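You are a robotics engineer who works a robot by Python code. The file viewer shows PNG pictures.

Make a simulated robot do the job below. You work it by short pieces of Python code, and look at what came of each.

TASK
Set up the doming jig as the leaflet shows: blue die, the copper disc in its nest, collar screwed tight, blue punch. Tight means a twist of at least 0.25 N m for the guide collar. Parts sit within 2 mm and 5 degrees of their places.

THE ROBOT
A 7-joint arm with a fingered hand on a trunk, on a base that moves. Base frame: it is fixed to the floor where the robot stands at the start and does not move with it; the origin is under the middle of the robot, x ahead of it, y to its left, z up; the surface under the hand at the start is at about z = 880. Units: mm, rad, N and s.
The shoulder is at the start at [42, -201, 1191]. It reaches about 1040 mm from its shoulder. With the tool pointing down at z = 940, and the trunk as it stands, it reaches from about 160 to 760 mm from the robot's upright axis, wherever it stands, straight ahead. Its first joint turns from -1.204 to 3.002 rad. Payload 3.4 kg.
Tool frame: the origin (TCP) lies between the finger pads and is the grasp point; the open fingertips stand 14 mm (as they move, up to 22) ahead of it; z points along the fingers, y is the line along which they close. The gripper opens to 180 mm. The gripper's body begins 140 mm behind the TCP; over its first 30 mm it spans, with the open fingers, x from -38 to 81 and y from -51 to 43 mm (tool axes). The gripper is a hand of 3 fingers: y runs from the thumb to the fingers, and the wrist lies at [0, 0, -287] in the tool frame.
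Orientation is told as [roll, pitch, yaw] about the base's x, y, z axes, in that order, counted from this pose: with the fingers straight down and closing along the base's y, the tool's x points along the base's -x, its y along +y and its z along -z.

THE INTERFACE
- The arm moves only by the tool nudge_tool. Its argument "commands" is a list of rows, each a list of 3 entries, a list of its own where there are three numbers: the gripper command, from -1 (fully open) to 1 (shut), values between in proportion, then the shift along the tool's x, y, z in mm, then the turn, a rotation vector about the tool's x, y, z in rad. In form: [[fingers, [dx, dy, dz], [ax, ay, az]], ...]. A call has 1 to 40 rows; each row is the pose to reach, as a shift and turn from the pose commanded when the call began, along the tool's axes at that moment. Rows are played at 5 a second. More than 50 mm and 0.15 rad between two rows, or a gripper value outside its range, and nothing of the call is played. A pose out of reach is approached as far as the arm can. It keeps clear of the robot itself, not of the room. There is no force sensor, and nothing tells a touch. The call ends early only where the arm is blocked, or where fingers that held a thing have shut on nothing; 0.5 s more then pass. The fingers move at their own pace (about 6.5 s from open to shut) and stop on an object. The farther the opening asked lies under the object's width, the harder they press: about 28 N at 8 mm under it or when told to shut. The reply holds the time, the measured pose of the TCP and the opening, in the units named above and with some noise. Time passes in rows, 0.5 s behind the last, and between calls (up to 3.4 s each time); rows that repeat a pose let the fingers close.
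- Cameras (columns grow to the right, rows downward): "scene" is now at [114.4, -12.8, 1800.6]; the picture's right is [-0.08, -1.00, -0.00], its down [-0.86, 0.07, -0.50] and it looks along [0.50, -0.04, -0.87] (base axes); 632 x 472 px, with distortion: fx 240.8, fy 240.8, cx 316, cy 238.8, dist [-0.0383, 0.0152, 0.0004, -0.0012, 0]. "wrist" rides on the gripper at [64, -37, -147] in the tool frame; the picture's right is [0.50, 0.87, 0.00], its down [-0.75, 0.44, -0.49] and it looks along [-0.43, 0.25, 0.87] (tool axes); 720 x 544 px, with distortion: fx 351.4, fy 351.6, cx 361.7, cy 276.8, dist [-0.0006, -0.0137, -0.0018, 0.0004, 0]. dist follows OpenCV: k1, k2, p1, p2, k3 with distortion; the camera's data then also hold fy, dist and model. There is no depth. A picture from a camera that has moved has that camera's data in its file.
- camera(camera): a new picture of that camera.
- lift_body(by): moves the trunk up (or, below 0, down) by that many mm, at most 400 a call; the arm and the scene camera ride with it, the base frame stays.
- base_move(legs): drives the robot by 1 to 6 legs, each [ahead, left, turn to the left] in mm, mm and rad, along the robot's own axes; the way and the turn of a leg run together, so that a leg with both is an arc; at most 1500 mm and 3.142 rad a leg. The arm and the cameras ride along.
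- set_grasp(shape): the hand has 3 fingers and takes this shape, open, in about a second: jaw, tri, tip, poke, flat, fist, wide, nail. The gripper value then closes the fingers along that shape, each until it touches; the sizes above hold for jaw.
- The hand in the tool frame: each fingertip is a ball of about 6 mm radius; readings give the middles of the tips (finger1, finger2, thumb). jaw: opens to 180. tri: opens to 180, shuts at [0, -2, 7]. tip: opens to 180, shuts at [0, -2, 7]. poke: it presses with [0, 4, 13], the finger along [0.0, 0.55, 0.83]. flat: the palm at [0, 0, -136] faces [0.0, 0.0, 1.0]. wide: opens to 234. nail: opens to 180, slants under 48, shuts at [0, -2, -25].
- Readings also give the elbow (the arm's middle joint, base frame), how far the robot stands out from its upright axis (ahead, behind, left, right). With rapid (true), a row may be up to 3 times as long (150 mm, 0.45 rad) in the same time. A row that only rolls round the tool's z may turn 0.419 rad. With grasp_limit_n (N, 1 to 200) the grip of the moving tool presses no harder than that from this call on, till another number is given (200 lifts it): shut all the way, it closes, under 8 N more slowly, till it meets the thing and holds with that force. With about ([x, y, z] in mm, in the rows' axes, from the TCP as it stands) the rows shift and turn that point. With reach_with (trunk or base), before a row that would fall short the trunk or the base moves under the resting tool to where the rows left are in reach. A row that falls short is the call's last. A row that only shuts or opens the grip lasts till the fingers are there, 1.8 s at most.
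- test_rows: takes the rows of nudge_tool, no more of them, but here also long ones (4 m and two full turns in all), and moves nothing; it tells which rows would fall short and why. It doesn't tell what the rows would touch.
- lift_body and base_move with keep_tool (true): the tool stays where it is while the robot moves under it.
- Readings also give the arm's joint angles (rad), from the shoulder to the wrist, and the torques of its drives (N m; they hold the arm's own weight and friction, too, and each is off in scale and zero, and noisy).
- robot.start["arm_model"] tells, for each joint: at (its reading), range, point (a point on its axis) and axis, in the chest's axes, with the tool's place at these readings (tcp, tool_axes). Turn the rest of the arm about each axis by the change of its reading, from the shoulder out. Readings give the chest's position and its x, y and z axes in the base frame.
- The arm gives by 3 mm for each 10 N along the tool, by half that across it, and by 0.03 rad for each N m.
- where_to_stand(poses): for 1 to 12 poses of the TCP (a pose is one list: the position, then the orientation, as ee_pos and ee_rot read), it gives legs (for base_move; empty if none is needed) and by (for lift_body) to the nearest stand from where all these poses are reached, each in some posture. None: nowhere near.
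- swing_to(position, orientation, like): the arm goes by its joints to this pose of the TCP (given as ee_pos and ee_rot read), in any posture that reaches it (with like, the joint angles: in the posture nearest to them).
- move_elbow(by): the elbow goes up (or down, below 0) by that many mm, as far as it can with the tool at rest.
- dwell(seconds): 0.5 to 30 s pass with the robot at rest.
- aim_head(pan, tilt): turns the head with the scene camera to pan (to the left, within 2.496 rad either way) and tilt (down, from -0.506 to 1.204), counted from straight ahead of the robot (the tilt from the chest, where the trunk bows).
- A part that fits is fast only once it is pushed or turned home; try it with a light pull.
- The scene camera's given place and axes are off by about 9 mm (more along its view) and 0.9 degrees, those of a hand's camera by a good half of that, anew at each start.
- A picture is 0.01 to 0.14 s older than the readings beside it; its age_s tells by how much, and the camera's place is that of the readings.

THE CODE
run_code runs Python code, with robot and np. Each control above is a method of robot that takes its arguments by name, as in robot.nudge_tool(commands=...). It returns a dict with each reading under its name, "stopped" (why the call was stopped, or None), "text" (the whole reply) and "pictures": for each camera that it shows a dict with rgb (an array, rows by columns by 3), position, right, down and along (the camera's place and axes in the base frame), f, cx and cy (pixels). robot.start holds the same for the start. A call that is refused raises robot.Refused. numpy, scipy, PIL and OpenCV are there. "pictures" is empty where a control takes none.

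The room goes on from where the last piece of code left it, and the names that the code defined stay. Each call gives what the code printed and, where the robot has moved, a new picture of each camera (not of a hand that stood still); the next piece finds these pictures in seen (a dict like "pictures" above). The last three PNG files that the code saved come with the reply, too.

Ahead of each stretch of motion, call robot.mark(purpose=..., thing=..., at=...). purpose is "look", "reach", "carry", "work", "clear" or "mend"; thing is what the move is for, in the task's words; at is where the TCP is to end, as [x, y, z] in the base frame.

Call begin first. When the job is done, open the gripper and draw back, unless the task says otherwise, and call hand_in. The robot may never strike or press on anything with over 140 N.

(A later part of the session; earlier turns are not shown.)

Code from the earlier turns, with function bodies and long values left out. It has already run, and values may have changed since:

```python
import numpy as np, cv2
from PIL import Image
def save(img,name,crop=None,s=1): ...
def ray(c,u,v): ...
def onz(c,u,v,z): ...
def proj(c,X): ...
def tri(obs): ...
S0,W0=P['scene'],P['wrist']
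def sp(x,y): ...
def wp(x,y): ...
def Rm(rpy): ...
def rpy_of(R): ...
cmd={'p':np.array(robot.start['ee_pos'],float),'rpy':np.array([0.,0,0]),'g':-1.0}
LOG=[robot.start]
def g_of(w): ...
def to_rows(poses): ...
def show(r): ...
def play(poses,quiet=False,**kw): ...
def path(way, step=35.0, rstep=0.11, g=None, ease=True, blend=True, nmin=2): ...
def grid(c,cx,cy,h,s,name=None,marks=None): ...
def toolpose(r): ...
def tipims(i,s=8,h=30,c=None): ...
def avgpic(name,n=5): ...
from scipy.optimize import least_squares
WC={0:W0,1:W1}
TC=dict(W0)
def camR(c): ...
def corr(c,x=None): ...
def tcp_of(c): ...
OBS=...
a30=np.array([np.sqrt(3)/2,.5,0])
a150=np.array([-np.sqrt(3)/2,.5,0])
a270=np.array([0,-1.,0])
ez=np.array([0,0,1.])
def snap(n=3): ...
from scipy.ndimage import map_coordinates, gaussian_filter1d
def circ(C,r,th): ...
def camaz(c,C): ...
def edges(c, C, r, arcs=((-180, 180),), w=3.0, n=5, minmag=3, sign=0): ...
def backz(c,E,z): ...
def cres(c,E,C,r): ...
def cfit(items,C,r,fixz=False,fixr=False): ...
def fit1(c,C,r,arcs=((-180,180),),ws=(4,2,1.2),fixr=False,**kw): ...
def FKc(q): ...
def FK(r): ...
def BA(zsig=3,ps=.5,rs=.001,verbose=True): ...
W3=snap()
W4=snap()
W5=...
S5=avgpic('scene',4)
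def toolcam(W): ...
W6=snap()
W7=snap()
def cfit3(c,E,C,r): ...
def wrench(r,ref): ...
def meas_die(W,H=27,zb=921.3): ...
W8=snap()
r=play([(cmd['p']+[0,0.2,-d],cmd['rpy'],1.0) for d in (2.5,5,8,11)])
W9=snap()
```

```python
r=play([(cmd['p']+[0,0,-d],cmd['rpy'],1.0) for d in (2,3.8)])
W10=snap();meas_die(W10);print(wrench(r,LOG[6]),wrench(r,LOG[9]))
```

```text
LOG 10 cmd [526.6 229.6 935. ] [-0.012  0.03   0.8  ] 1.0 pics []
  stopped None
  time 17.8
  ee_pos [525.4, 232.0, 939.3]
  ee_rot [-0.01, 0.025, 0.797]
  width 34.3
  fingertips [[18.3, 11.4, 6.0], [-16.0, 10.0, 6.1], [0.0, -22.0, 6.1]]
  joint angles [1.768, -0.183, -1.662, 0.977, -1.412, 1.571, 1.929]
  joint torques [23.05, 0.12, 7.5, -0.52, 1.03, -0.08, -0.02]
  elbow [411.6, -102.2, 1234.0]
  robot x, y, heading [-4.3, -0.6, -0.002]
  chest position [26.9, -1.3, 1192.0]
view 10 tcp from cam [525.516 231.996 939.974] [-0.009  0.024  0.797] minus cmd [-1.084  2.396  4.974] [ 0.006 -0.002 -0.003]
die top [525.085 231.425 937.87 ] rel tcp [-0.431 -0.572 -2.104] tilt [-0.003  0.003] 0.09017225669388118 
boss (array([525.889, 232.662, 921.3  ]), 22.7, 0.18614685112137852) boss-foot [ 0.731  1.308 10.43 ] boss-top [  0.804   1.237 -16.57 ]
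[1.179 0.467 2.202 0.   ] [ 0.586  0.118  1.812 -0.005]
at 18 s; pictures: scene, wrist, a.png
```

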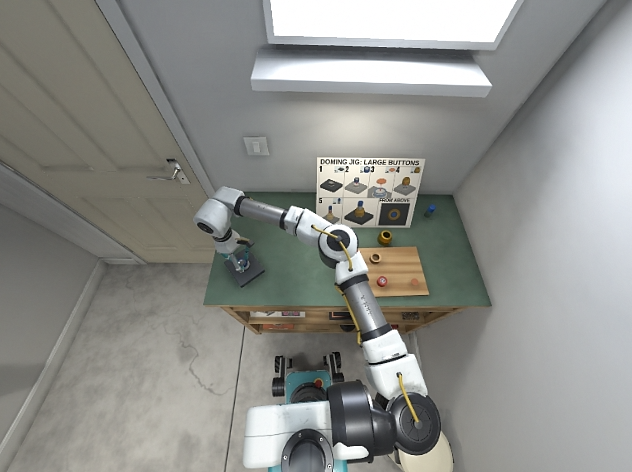

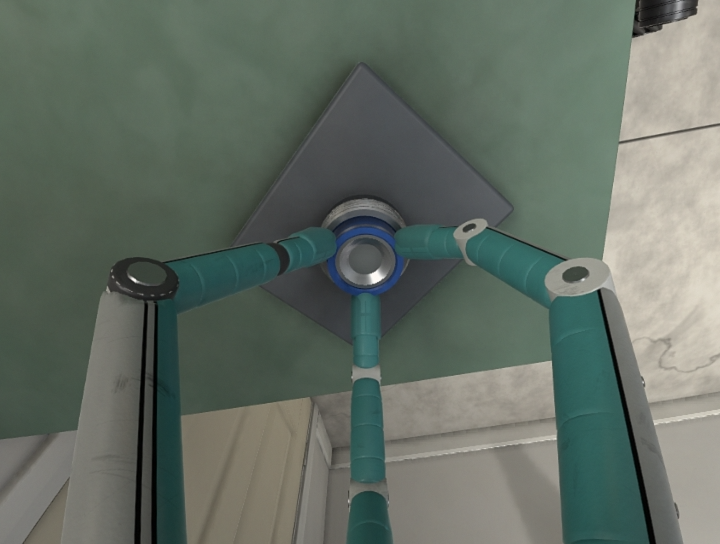

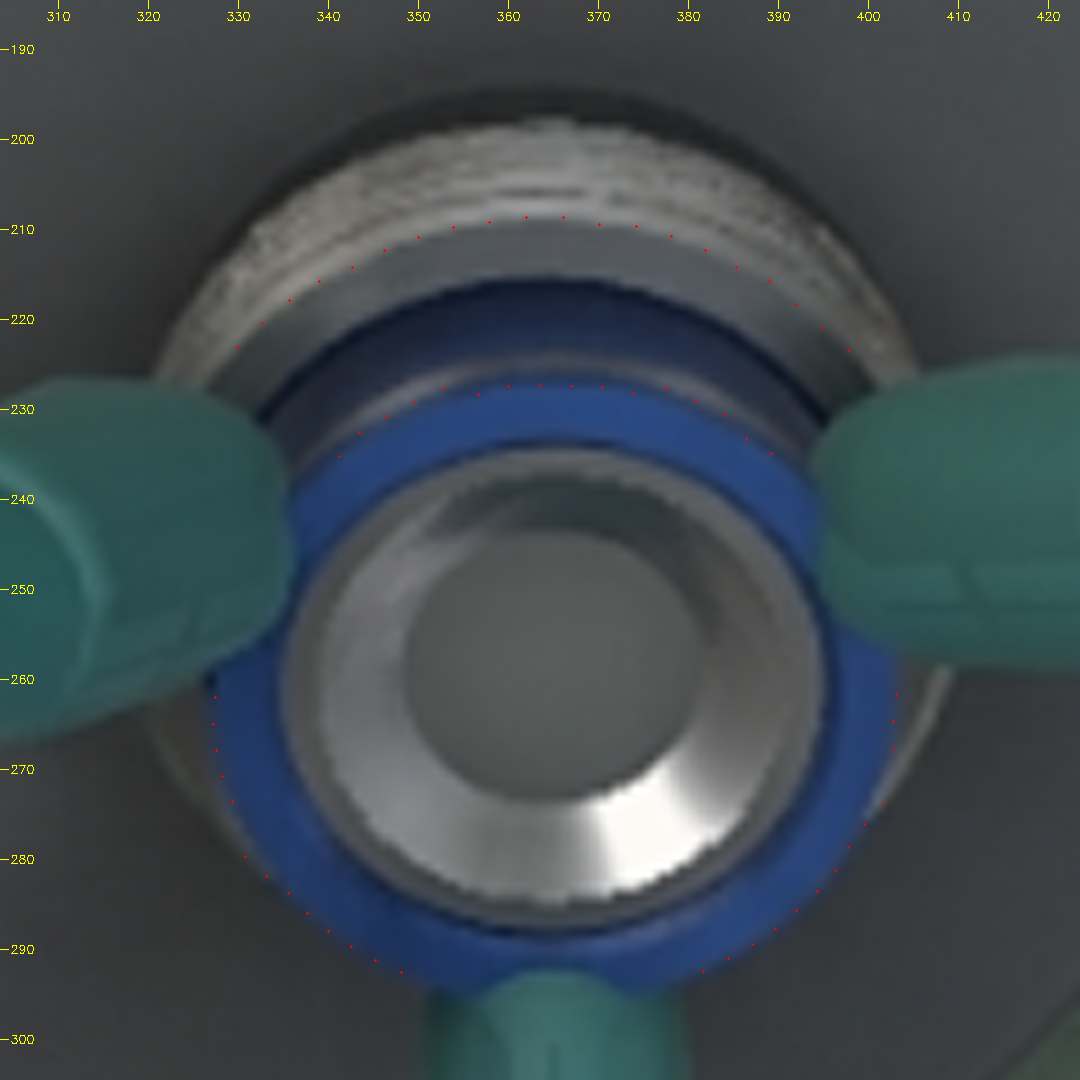

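```python
robot.mark(purpose='clear',thing='blue die',at=[520,215,1010])
g=g_of(52)
ps=[(cmd['p']+[0,0,2],cmd['rpy'],g)]*3
p_keep=cmd['p'].copy();cmd['p']=p_keep+[0,0,2]
ps+=path([([526.6,229.6,980],[0,0,0.85]),([520,212,1010],[0,0,1.0])],step=22,g=g);cmd['p']=p_keep
r=play(ps)
W11=snap();c=corr(W11)
a=fit1(c,[526,232,937.5],17.9,ws=(3,1.5,1.2));print(a[:3],cfit3(c,a[3],a[0],17.95))
u,v=proj(c,a[0])[0];grid(W11,u,v,55,10,'a.png',marks=a[3]);
# scene camera correction from known points
Sx=S5
print('disc from scene',onz(S0,*sp(1094,709),888.5),'board corner from scene',onz(S0,*sp(735,545),888.5),'NL',onz(S0,*sp(757,787),888.5),onz(corr(W0),*wp(671,1036),888.5))
print('red die',onz(S0,*sp(933,700),914.5),'stand',onz(S0,*sp(899,588),906),onz(corr(W0),*wp(1062,882),906))
```

```text
LOG 11 cmd [ 520.  212. 1010.] [0. 0. 1.] 0.422 pics []
  stopped None
  time 20.1
  ee_pos [519.3, 212.4, 1012.3]
  ee_rot [0.0, 0.0, 0.998]
  width 51.6
  fingertips [[28.6, 15.5, 8.3], [-27.9, 15.7, 7.3], [0.3, -31.6, 7.4]]
  joint angles [1.859, -0.112, -1.585, 1.063, -1.368, 1.641, 1.754]
  joint torques [24.61, 1.75, 7.95, -0.86, 0.96, -0.05, -0.07]
  elbow [411.2, -125.6, 1271.0]
  robot x, y, heading [-4.4, -0.6, -0.002]
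  chest position [26.7, -1.5, 1191.9]
view 11 tcp from cam [ 520.097  213.814 1011.594] [0.003 0.    0.998] minus cmd [0.097 1.814 1.594] [ 0.001  0.002 -0.002]
(array([525.784, 230.891, 937.5  ]), 17.84948838628861, 0.11822969935663398) (array([525.761, 230.941, 937.453,  -0.004,   0.02 ]), np.float64(0.07227282493671794))
disc from scene [ 409.786 -423.358  888.5  ] board corner from scene [ 579.932 -156.811  888.5  ] NL [ 370.372 -145.994  888.5  ] [ 381.481 -166.031  888.5  ]
red die [ 419.395 -288.126  914.5  ] stand [ 520.256 -283.41   906.   ] [ 532.209 -299.796  906.   ]
at 20 s; pictures: scene, wrist, a.png
```

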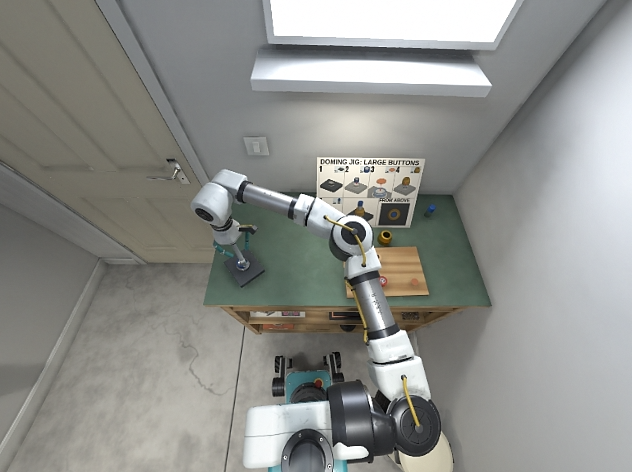

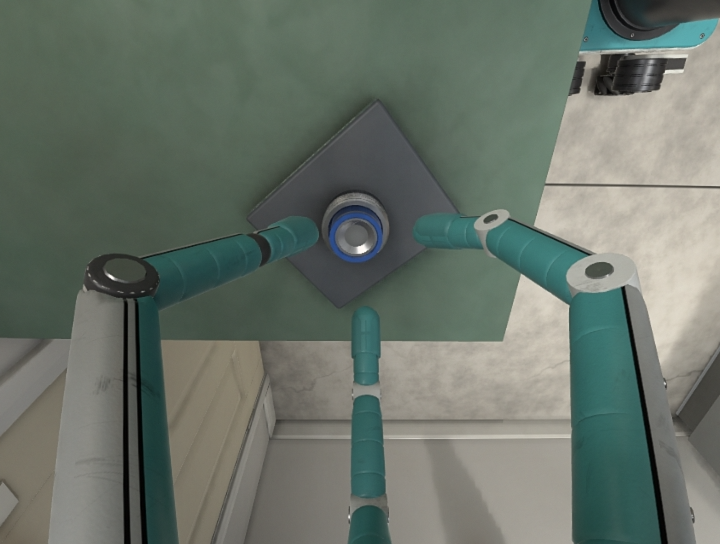

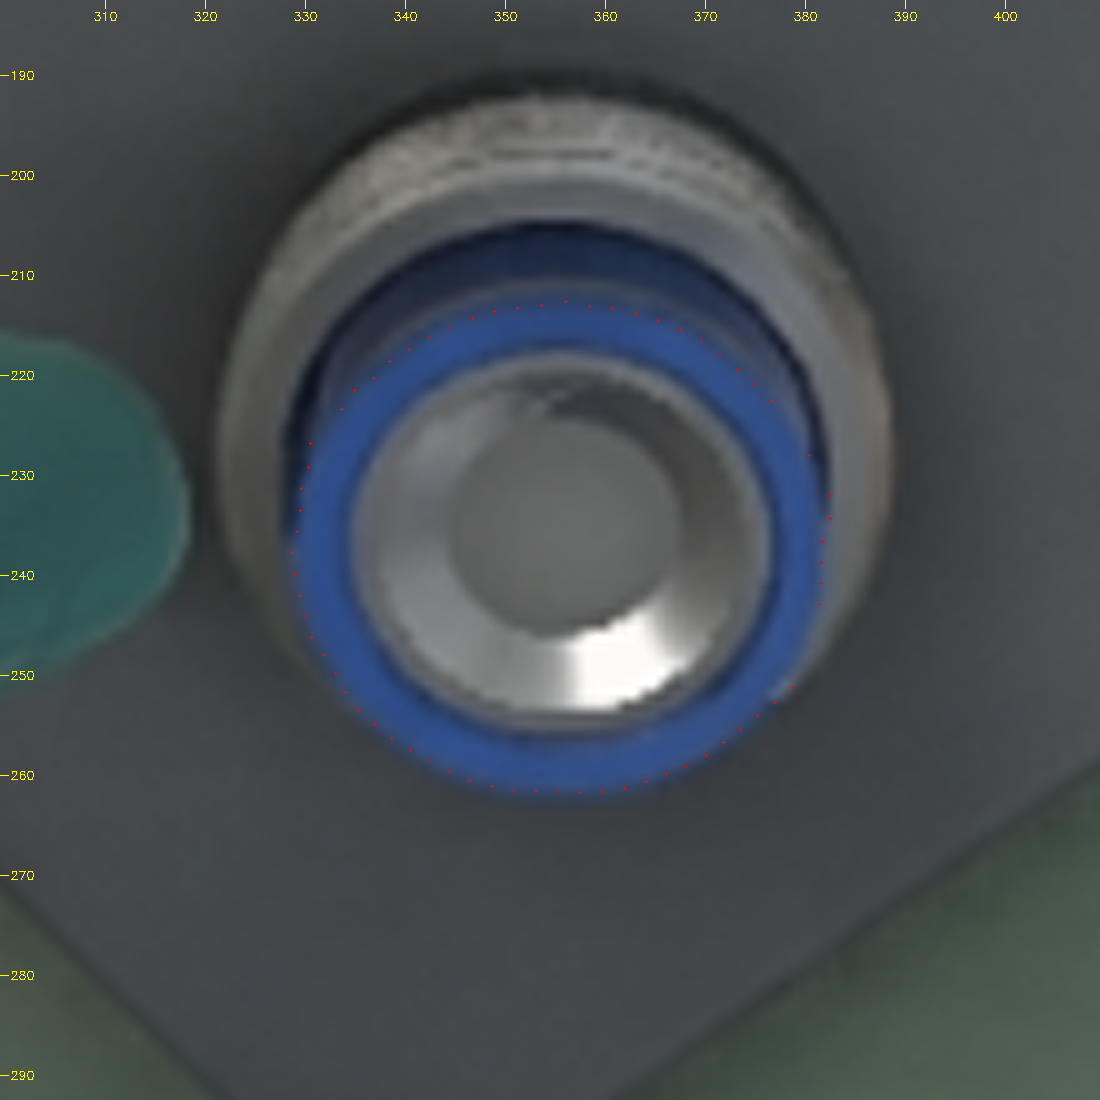

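```python
known=[(sp(538,452),[676.3,-10.9,905.6]),(sp(735,545),[589.9,-170.5,888.5]),(sp(757,787),[381.5,-166,888.5]),(sp(259,539),[611.6,225.7,899.3]),(sp(346,652),[508,150.5,899.3]),(sp(225,732),[444,239,899.3]),(sp(141,611),[547,313,899.3]),(sp(236,620),[527,232,921]),(sp(899,588),[532.2,-299.8,906])]
s=least_squares(lambda x:np.r_[np.concatenate([(proj(corr(S0,x),X)[0]-uv)/.4 for uv,X in known]),x[:3]/6,x[3:]/.012],np.zeros(6),x_scale='jac');SC=s.x;print(SC,s.fun)
s0=corr(S0,SC);s5=corr(S5,SC)
print('disc',onz(s0,*sp(1094,709),889.5))
print('bench R',onz(s0,491,305,880),onz(s5,453,194.5,880))
print('punch foot',onz(s5,305+858/7-.5,150+452/7-.5,880),[onz(s5,305+893/7-.5,150+400/7-.5,z) for z in (950,960,970)])
print('leaflet R foot',onz(s5,305+738/7-.5,150+544/7-.5,882),'top',[onz(s5,305+843/7-.5,150+63/7-.5,z) for z in (1130,1150,1170)])
print('collar',[ (onz(s0,*sp(954,471),z),onz(corr(W0),*wp(1246,766),z)) for z in (930,940)])
print('floor line',[onz(s5,u,v,0) for u,v in ((419,340),(432,390),(446,435))])
save(S5['rgb'],'a.png',(380,150,632,472),3)
```

```text
[ 1.874 -2.633 13.939  0.003  0.013 -0.025] [ 0.728  1.658 -1.412 -0.548  0.511 -0.704 -0.059 -0.512 -0.865 -1.756
 -0.225 -0.067  1.281  1.444  0.018  0.262  0.081  0.239  0.312 -0.439
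  2.323  0.24   1.078 -2.054]
disc [ 425.515 -442.166  889.5  ]
bench R [ 314.019 -729.086  880.   ] [ 869.548 -772.984  880.   ]
punch foot [ 755.758 -600.964  880.   ] [array([ 746.478, -590.958,  950.   ]), array([ 739.071, -584.029,  960.   ]), array([ 731.664, -577.1  ,  970.   ])]
leaflet R foot [ 685.338 -496.833  882.   ] top [array([ 855.085, -514.388, 1130.   ]), array([ 832.93 , -499.068, 1150.   ]), array([ 810.775, -483.749, 1170.   ])]
collar [(array([ 627.093, -359.391,  930.   ]), array([ 622.317, -356.115,  930.   ])), (array([ 621.235, -355.39 ,  940.   ]), array([ 617.046, -350.804,  940.   ]))]
floor line [array([ 294.908, -790.596,    0.   ]), array([  -8.671, -793.905,    0.   ]), array([-241.078, -809.977,    0.   ])]
at 20 s; pictures: a.png
```

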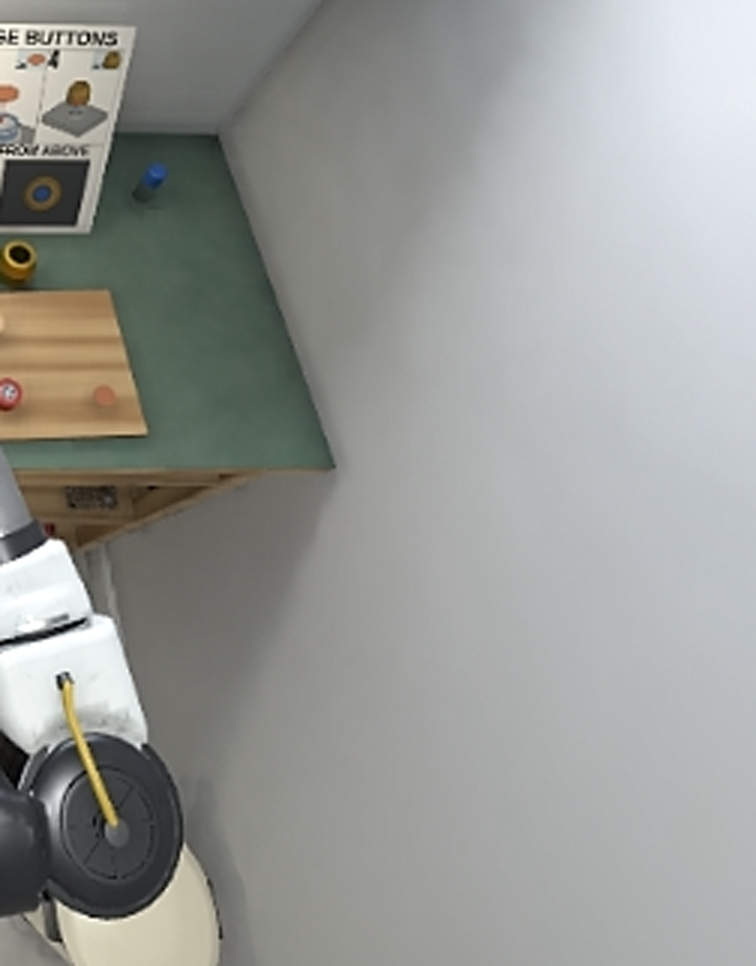

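```python
robot.mark(purpose='reach',thing='copper disc',at=[425,-442,895])
r=robot.set_grasp(shape='nail');LOG.append(r);print(r['text']);cmd['g']=-1
ps=path([([495,100,1045],[0,0,1.1]),([435,-380,1045],[0,0,1.7]),([425,-443,965],[0,0,1.8])],step=32,g=g_of(40))
t=robot.test_rows(commands=to_rows(ps))['text'];print(len(ps),t)
if t.startswith('every'):
    r=play(ps);W13=snap()
```

```text
time: 21.0
ee_pos: [519.6, 212.1, 1012.4]
ee_rot: [0.0, 0.0, 0.998]
width: 179.8
shape: nail
fingertips: [[83.4, 48.2, 6.7], [-83.1, 47.9, 8.5], [0.0, -96.2, 7.8]]
joint angles: [1.859, -0.112, -1.585, 1.061, -1.368, 1.641, 1.754]
joint torques: [23.99, 0.39, 8.16, -1.15, 0.9, -0.16, 0.01]
elbow: [411.2, -125.6, 1271.0]
trunk travel left (down, up): [-298.0, 244.0]
robot x, y, heading: [-4.4, -0.6, -0.002]
stands out: [629.0, 256.0, 317.0, 267.0]
chest position: [25.8, -0.8, 1190.8]
chest axes: [[0.997, 0.0001, -0.078], [0.0, 1.0, 0.0009], [0.078, -0.0009, 0.997]]
head pan, tilt: [-0.08, 1.045]
24 every row is in reach
fingertips at the last pose, as now bent (base frame): [[396.0, -533.0, 960.0], [359.0, -371.0, 959.0], [518.0, -419.0, 959.0]]
LOG 13 cmd [ 425. -443.  965.] [0.  0.  1.8] 0.556 pics []
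  stopped None
  time 26.4
  ee_pos [424.6, -439.3, 966.7]
  ee_rot [0.0, 0.001, 1.798]
  width 39.9
  fingertips [[23.3, 12.8, -24.8], [-22.3, 12.4, -24.5], [0.2, -26.2, -24.7]]
  joint angles [1.705, 1.496, -1.461, 1.831, -1.527, 1.735, 0.112]
  joint torques [10.28, -2.08, 9.03, -0.43, 0.9, -0.25, -0.1]
  elbow [103.4, -580.5, 1199.3]
  robot x, y, heading [-4.4, -0.6, -0.002]
  chest position [26.1, -7.4, 1192.3]
view 13 tcp from cam [ 422.848 -440.658  966.961] [ 0.001 -0.002  1.798] minus cmd [-2.152  2.342  1.961] [ 0.002  0.001 -0.002]
at 26 s; pictures: scene, wrist
```

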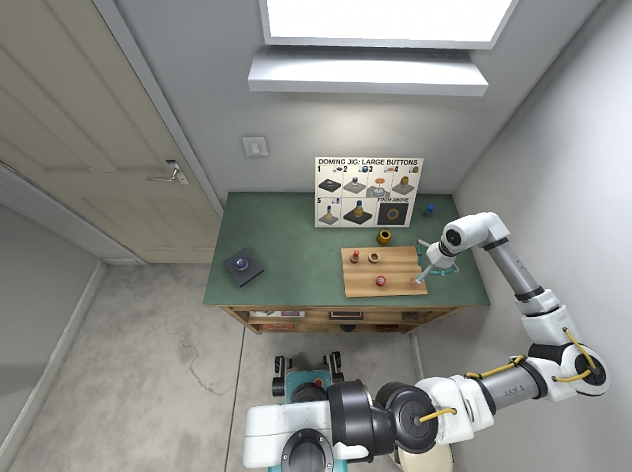

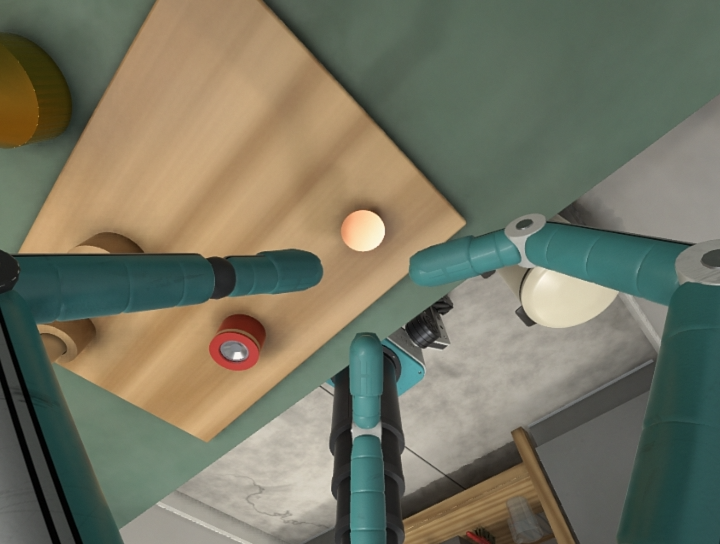

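```python
Image.fromarray(np.hstack([grid(W13,206,440,15,12),grid(W0,384,26,15,12),grid(W13,465,222,15,12)])).save('b.png')
grid(W13,364,280,80,8,'a.png');
Image.fromarray(np.hstack([grid(W11,*a,15,12) for a in [(248,218),(377,100),(339,308)]]+[grid(W0,604,346,15,12)])).save('c.png')
c=corr(W13)
for z in (886,888,890): print(fit1(c,onz(c,363,230,z),14,ws=(3,1.5,1.2))[:3])
print(LOG[-1]['stands out'])
```

```text
(array([ 412.876, -429.568,  886.   ]), 15.089628054273605, 0.10062903115180012)
(array([ 413.438, -430.147,  888.   ]), 14.957188555466514, 0.10184432946943558)
(array([ 414.   , -430.727,  890.   ]), 14.821454269094897, 0.10497352753205098)
[522.0, 256.0, 239.0, 656.0]
at 26 s; pictures: b.png, a.png, c.png
```

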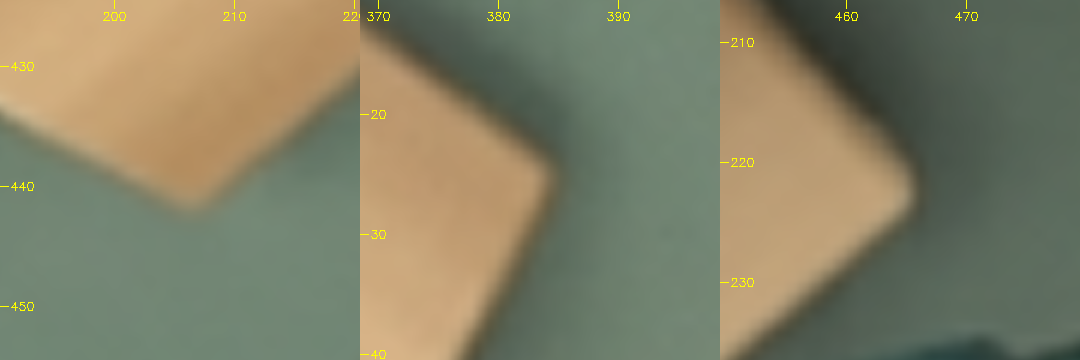

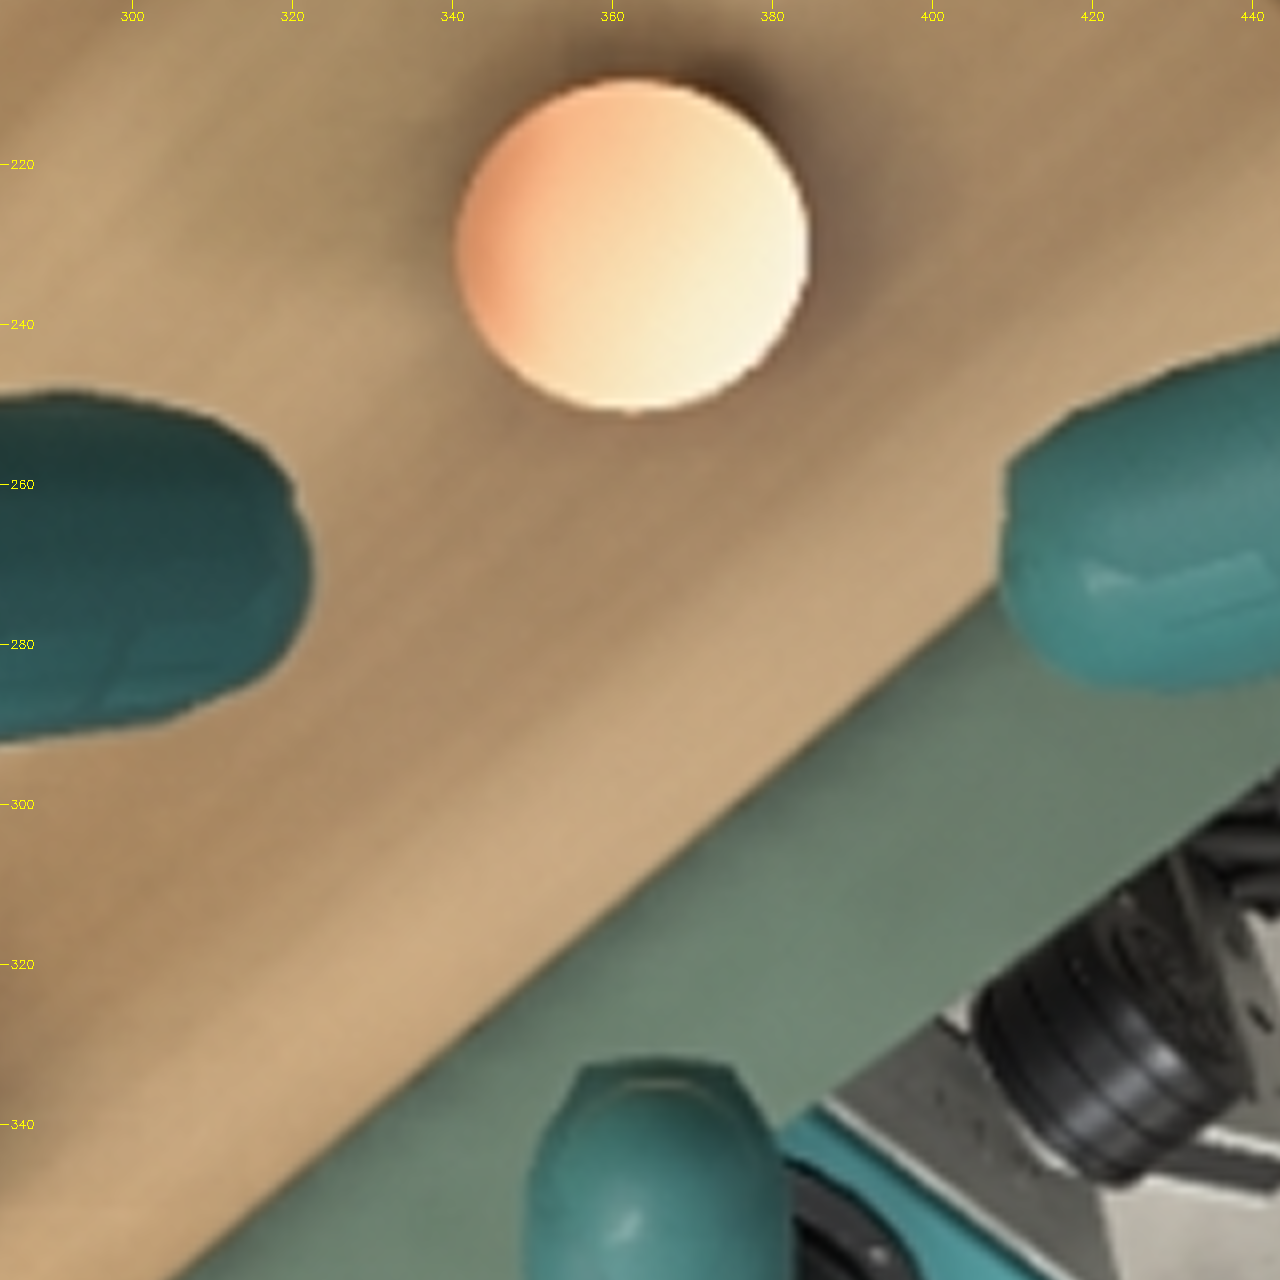

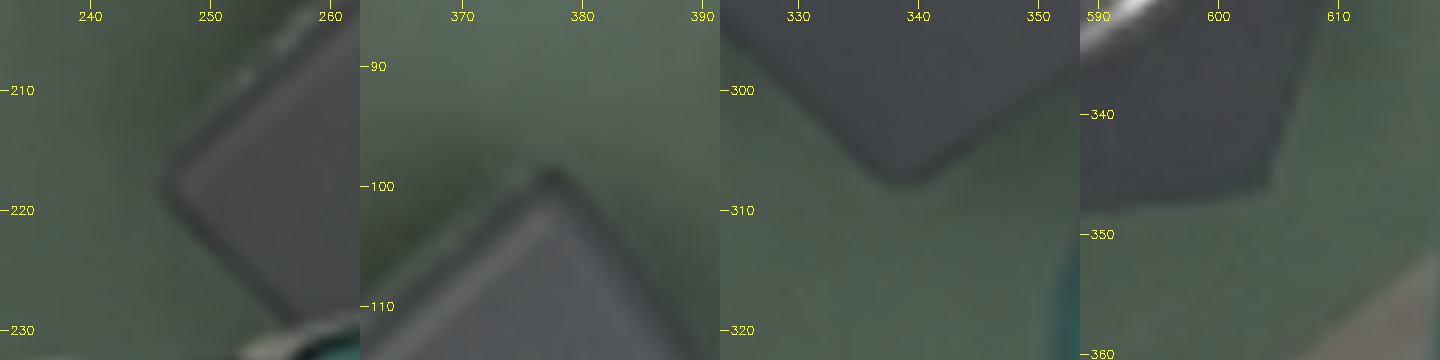

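```python
OBS['boardNL']=[(0,384.7,25.0),(13,206.6,442.6)]
OBS['jigT'].append((11,245.4,218.3));OBS['jigL']=[(0,604.0,346.3),(11,338.6,308.7)]
CAL=BA(3,.7,.0015)
S13=avgpic('scene',4);s13=corr(S13,SC);c=corr(W13)
print('NL',tri([(corr(WC[i]),u,v) for i,u,v in OBS['boardNL']]))
print('NR',tri([(s0,*sp(1168,773)),(c,466.2,222.6)]),onz(c,466.2,222.6,888.5),onz(s0,*sp(1168,773),888.5))
print('disc',tri([(s0,*sp(1094,709)),(c,362.5,230.6)]))
print('red die',tri([(s0,*sp(934,702)),(c,234,351)]))
print('edge pts',onz(c,261,0,888.5),onz(c,158,0,888.5),onz(c,19,252,888.5))
for z in (912,914,916): print('red',fit1(c,onz(c,234,351,z),18,ws=(3,1.5,1.2))[:3])
Image.fromarray(np.hstack([grid(S5,412,282,24,15),grid(S13,412,282,24,15)])).save('a.png')
```

```text
cal [-1.765 -2.655  0.16 ] [5.654 2.077 6.997] -1.466402467237092 +- [0.495 1.144 1.9   0.002 0.002 0.002 2.147] cost 25.348356291046148
die [675.5   -11.537 905.461] [0.768 0.472 2.519]
board [ 588.384 -171.098  888.744] [0.634 0.654 2.475]
jigT [611.313 225.106 899.488] [0.726 0.876 2.492]
jigB [610.886 223.434 880.913] [0.784 1.488 2.997]
dieR [675.489 -11.519 905.506  17.945] [0.697 0.451 2.384 0.104]
bossIn [527.265 231.889 920.77   19.019] [0.57  0.909 2.474 0.23 ]
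 view 0 [-0.673  0.388  0.751] [ 1.127  0.807 -0.262]
 view 1 [0.045 0.508 0.115] [-0.298  0.098  0.019]
 view 2 [-0.428 -0.96  -0.857] [ 0.044  0.402 -0.157]
 view 3 [-0.205 -0.019 -0.006] [0.061 0.137 0.015]
 view 5 [-0.033 -0.119 -0.142] [-0.167 -0.127  1.067]
 view 11 [0.371 0.003 0.252] [ 0.123 -0.534 -0.057]
 view 13 [ 0.923  0.2   -0.119] [ 0.019 -0.978 -1.496]
NL (array([ 378.98 , -166.107,  892.634]), [1.4, 1.4])
NR (array([ 369.31 , -483.278,  894.891]), [0.9, 0.9]) [ 366.821 -482.227  888.5  ] [ 370.596 -487.425  888.5  ]
disc (array([ 419.615, -435.147,  905.339]), [0.8, 0.8])
red die (array([ 428.614, -306.166,  916.171]), [1.5, 1.5])
edge pts [ 537.342 -487.582  888.5  ] [ 576.574 -452.231  888.5  ] [ 583.043 -253.698  888.5  ]
red (array([ 426.065, -302.045,  912.   ]), 18.243624749216814, 0.11888809543187587)
red (array([ 426.566, -303.974,  914.   ]), 18.060541128168552, 0.1196497810295197)
red (array([ 427.064, -305.905,  916.   ]), 17.879033055609643, 0.11676452258815373)
at 26 s; pictures: a.png
```

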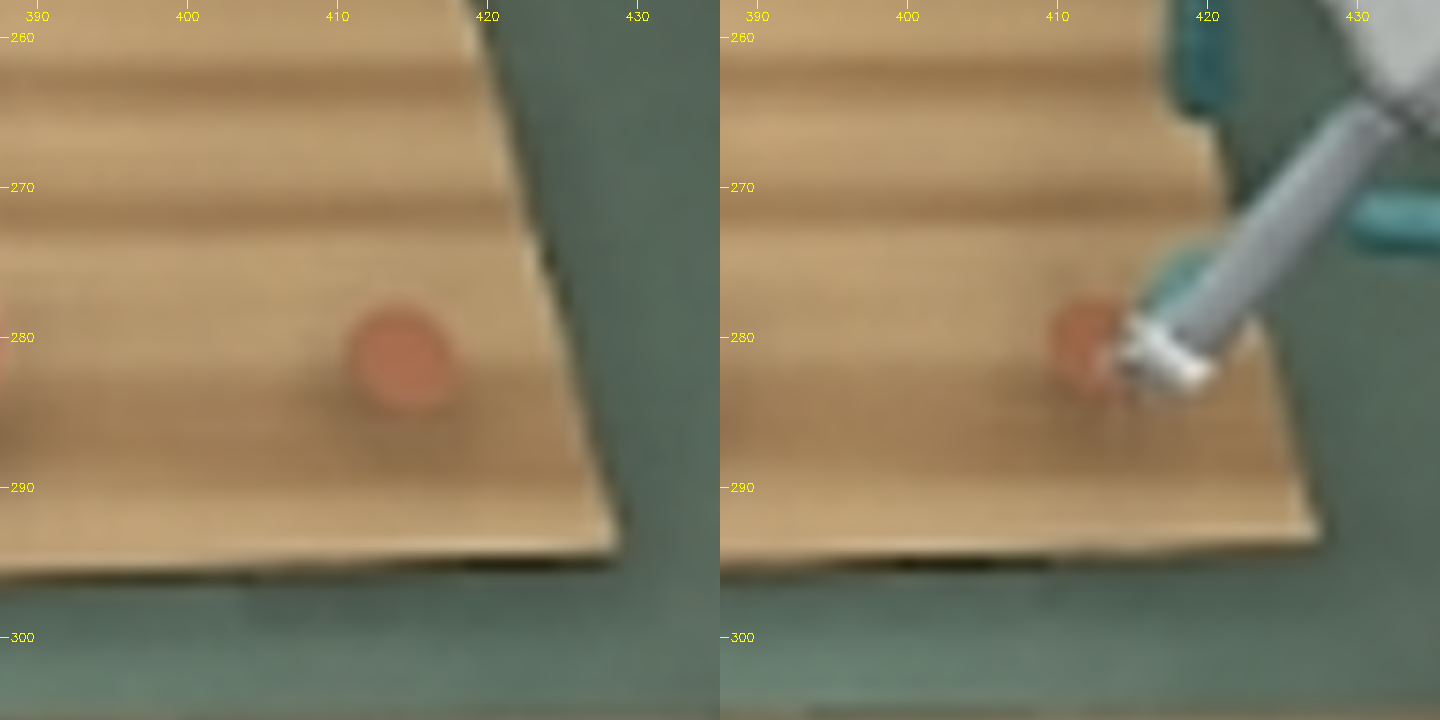

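```python
t=corr(TC);t['rgb']=W13['rgb']
def tipmodel(x,a,lat): return a*(26-x[0])+ez*(-24.7+x[1])+np.cross(ez,a)*lat*x[2]
ob=[(a150,-1,(374.8,333)),(a150,1,(356,333)),(a30,-1,(409.2,257.8)),(a270,1,(320,260))]
for a,l,uv in ob: print(proj(t,tipmodel([4,4,4],a,l)),uv)
s=least_squares(lambda x:np.concatenate([proj(t,tipmodel(x,a,l))[0]-uv for a,l,uv in ob]),[4,4,4]);print('nail corner inward,down,halfwidth',s.x,s.fun)
def ballm(t,C,r):
    d=C-t['position'];d/=np.linalg.norm(d);a=np.cross(d,[1,0,0]);a/=np.linalg.norm(a);b=np.cross(d,a);th=np.linspace(0,2*np.pi,40)
    return proj(t,C+r*(np.outer(np.cos(th),a)+np.outer(np.sin(th),b)))
m=np.vstack([ballm(t,a*26-24.7*ez,6) for a in (a30,a150,a270)]+[proj(t,tipmodel(s.x,a,l)) for a in (a30,a150,a270) for l in (-1,0,1)])
Image.fromarray(np.hstack([grid(t,*a,24,10,marks=m) for a in [(425,266),(365,348),(305,270)]])).save('a.png')
# distal joint of finger1
s2=least_squares(lambda x:proj(t,a30*x[0]+ez*x[1]-np.cross(ez,a30)*8)[0]-[524.5,223],[60,-50]);print(s2.x)
c=corr(W3)
print('nest',fit1(c,[675.5,-11.5,905.5],15,ws=(1.5,1,1),sign=1)[:3],fit1(c,[675.5,-11.5,903],14.3,ws=(1.5,1,1),sign=-1)[:3])
c=corr(W13)
for z in (900,902,904): print(fit1(c,onz(c,363,230,z),14,ws=(3,1.5,1.2))[:3])
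```

```text
[[374.243 332.249]] (374.8, 333)
[[356.359 332.379]] (356, 333)
[[408.294 258.747]] (409.2, 257.8)
[[322.279 259.346]] (320, 260)
nail corner inward,down,halfwidth [3.496 3.912 3.991] [-0.584  0.269  0.392  0.398  0.272  0.482  1.107 -1.103]
[ 61.107 -43.097]
nest (array([675.085, -11.696, 905.5  ]), 15.071441388421187, 0.2590747405433342) (array([676.193, -11.335, 903.   ]), 14.234994229606501, 0.18807626246465528)
(array([ 417.311, -433.917,  900.   ]), 14.171045990331635, 0.10642639917454481)
(array([ 417.866, -434.495,  902.   ]), 14.03727533499106, 0.1052818474561577)
(array([ 418.42 , -435.075,  904.   ]), 13.904321368859648, 0.10497477682596587)
at 26 s; pictures: a.png
```

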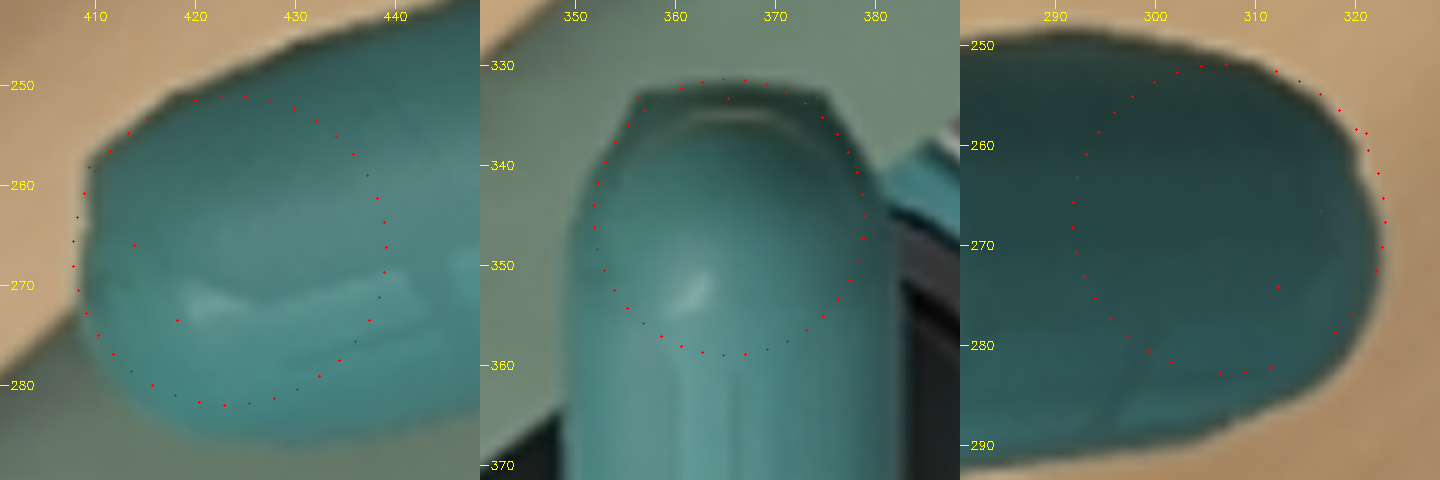

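```python
robot.mark(purpose='reach',thing='copper disc',at=[418,-435,877])
r=play(path([([419,-437.4,925],[0,0,1.8]),([418.8,-437.2,878],[0,0,1.8])],step=16))
W14=snap();c=corr(W14);p,R=tcp_of(W14)
E13=fit1(corr(W13),onz(corr(W13),363,230,902),14,ws=(3,1.5,1.2))[3]
a=fit1(c,[418,-434.7,902.5],14,ws=(6,3,1.5,1.2));print(a[:3],len(a[3]))
print('two views',cfit([(corr(W13),E13),(c,a[3])],a[0],14))
x,e=cfit3(c,a[3],a[0],14.0);print(x,e,'in tool',R.T@(x[:3]-p))
grid(W14,364,295,70,9,'a.png',marks=a[3]);
```

```text
LOG 14 cmd [ 418.8 -437.2  878. ] [0.  0.  1.8] 0.556 pics []
  stopped None
  time 28.6
  ee_pos [417.6, -434.3, 878.9]
  ee_rot [0.0, -0.001, 1.798]
  width 39.9
  fingertips [[23.3, 12.8, -24.8], [-22.3, 12.4, -24.5], [0.2, -26.2, -24.7]]
  joint angles [1.557, 1.517, -1.532, 1.871, -1.595, 1.525, 0.129]
  joint torques [10.02, 0.31, 8.93, 0.93, 0.8, -0.28, -0.01]
  elbow [94.6, -583.5, 1189.0]
  robot x, y, heading [-4.4, -0.6, -0.002]
  chest position [26.1, -7.4, 1192.3]
view 14 tcp from cam [ 418.36  -434.055  878.355] [ 0.001 -0.002  1.799] minus cmd [-0.44   3.145  0.355] [ 0.002  0.001 -0.001]
(array([ 419.924, -434.802,  902.5  ]), 13.833784629692229, 0.10757356841982584) 72
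two views (array([ 417.05 , -432.047,  896.036]), np.float64(14.568183820148723), 0.4651552542740768)
[ 419.18  -434.042  900.756    0.002   -0.009] 0.03405863955110355 in tool [  0.13   -0.782 -22.402]
at 29 s; pictures: scene, wrist, a.png
```

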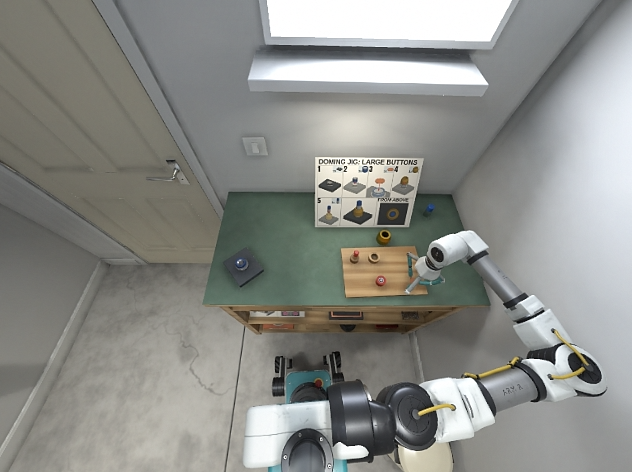

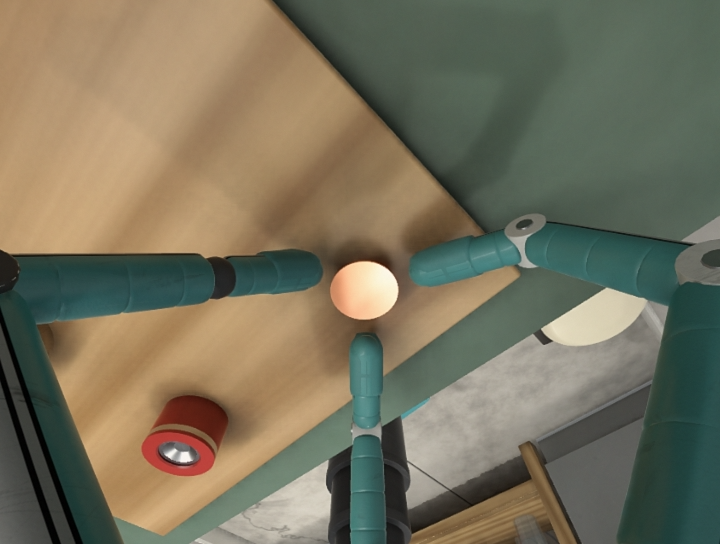

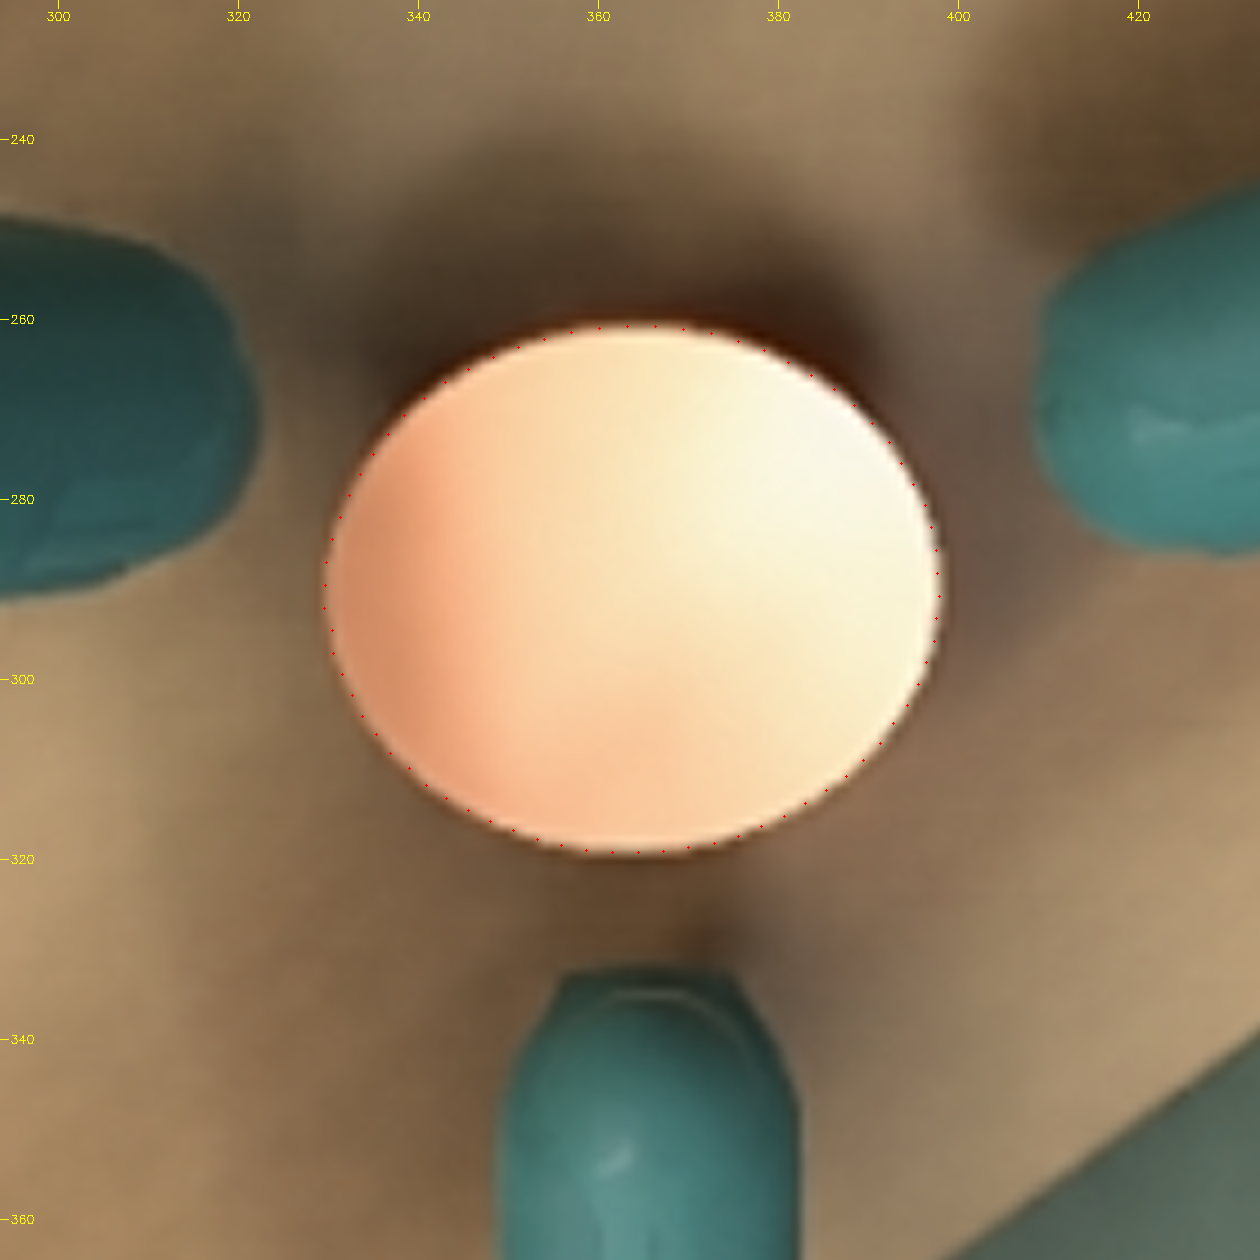

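```python
def line_edges(c,a,b,n=25,w=3.):
    a=np.array(a,float);b=np.array(b,float);d=(b-a)/np.linalg.norm(b-a);m=np.array([d[1],-d[0]])
    s=np.arange(-w-2,w+2.01,.1);img=c['rgb'].astype(float);out=[]
    for f in np.linspace(0,1,n):
        xy=a+f*(b-a)+np.outer(s,m)
        pr=np.stack([map_coordinates(img[:,:,k],[xy[:,1],xy[:,0]],order=1,mode='nearest') for k in range(3)],1)
        g=np.linalg.norm(gaussian_filter1d(pr,5,axis=0,order=1),axis=1)[20:-20];k=np.argmax(g)
        if 0<k<len(g)-1: out.append(xy[k+20])
    return np.array(out)
c13,c14=corr(W13),corr(W14)
def ortho(c,z,x0,x1,y0,y1,s=2):
    xs=np.arange(x1,x0,-1/s);ys=np.arange(y1,y0,-1/s);X,Y=np.meshgrid(xs,ys,indexing='ij')
    uv=proj(c,np.stack([X.ravel(),Y.ravel(),np.full(X.size,z)],1)).reshape(*X.shape,2).astype(np.float32)
    return cv2.remap(np.ascontiguousarray(c['rgb']),uv[...,0],uv[...,1],cv2.INTER_CUBIC)
R13=fit1(c13,onz(c13,234,351,915),18,ws=(3,1.5,1.2),arcs=((70,290),))
R14=fit1(c14,onz(c14,178.5,452.5,915),18,ws=(3,1.5,1.2),arcs=((70,290),))
I13=fit1(c13,R13[0],10.5,ws=(2,1.5,1.2));I14=fit1(c14,R14[0],10.5,ws=(2,1.5,1.2))
print(R13[:3],R14[:3],I13[:3],I14[:3])
L13=[line_edges(W13,(215,435),(345,323)),line_edges(W13,(275,15),(455,208)),line_edges(W13,(80,374),(198,438))]
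L14=[line_edges(W14,(175,528),(345,402)),line_edges(W14,(280,15),(465,222)),line_edges(W14,(122,520),(158,534))]
E14=a[3]
def f(x):
    d=corr(c14,np.r_[camR(c14).T@x[:3],camR(c14).T@x[3:6]]);res=[x[:3]/1.0,x[3:6]/.002]
    zb=x[6];res.append([(zb-889)/2])
    for k in range(3):
        for cc,L in ((c13,L13[k]),(d,L14[k])):
            X=backz(cc,L,zb);res.append(((X[:,:2]-[450,-350])@[np.cos(x[7+2*k]),np.sin(x[7+2*k])]-x[8+2*k])/.6)
    for j,(Ea,Eb) in enumerate(((R13[3],R14[3]),(I13[3],I14[3]),(E13,E14))):
        y=x[13+4*j:17+4*j];res+=[cres(c13,Ea,y[:3],y[3])/.5,cres(d,Eb,y[:3],y[3])/.5]
    return np.concatenate(res)
s=least_squares(f,np.r_[np.zeros(6),889,0,-78,1.53,-135,1.53,181,R13[0],18,I13[0],10.5,418,-434,901,14],x_scale='jac',loss='soft_l1')
Cs=np.sqrt(np.diag(np.linalg.inv(s.jac.T@s.jac)));print(s.x,Cs,s.cost)
print('disc rel tcp',s.x[21:24]-(p+s.x[:3]))
Image.fromarray(np.vstack([ortho(cc,889,350,500,-500,-250,4) for cc in (c13,c14)])).save('a.png')
Image.fromarray(np.hstack([grid(W13,236,345,50,7,marks=np.vstack([R13[3],I13[3]])),grid(W14,184,437,50,7,marks=np.vstack([R14[3],I14[3]]))])).save('b.png')
```

```text
(array([ 426.767, -304.92 ,  915.   ]), 17.95576564305136, 0.11685433231945198) (array([ 428.397, -307.214,  915.   ]), 17.69062994467834, 0.15593041756620588) (array([ 427.087, -306.327,  915.   ]), 10.011144955766555, 0.12175296749785164) (array([ 428.714, -308.179,  915.   ]), 9.893567094131736, 0.2715577664014498)
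[  -1.102   -0.747    1.101   -0.001    0.      -0.001  888.148   -0.029
  -79.555    1.54  -134.867    1.545  187.752  426.261 -302.996  912.964
   18.17   426.772 -304.944  913.549   10.092  417.273 -433.941  899.912
   14.229] [0.269 0.199 0.889 0.001 0.002 0.001 2.048 0.002 1.024 0.003 0.157 0.003
 3.036 0.466 1.779 1.839 0.177 0.464 1.77  1.842 0.102 0.609 0.634 2.18
 0.16 ] 58.42425971537786
disc rel tcp [ 0.014  0.861 20.457]
at 29 s; pictures: a.png, b.png
```

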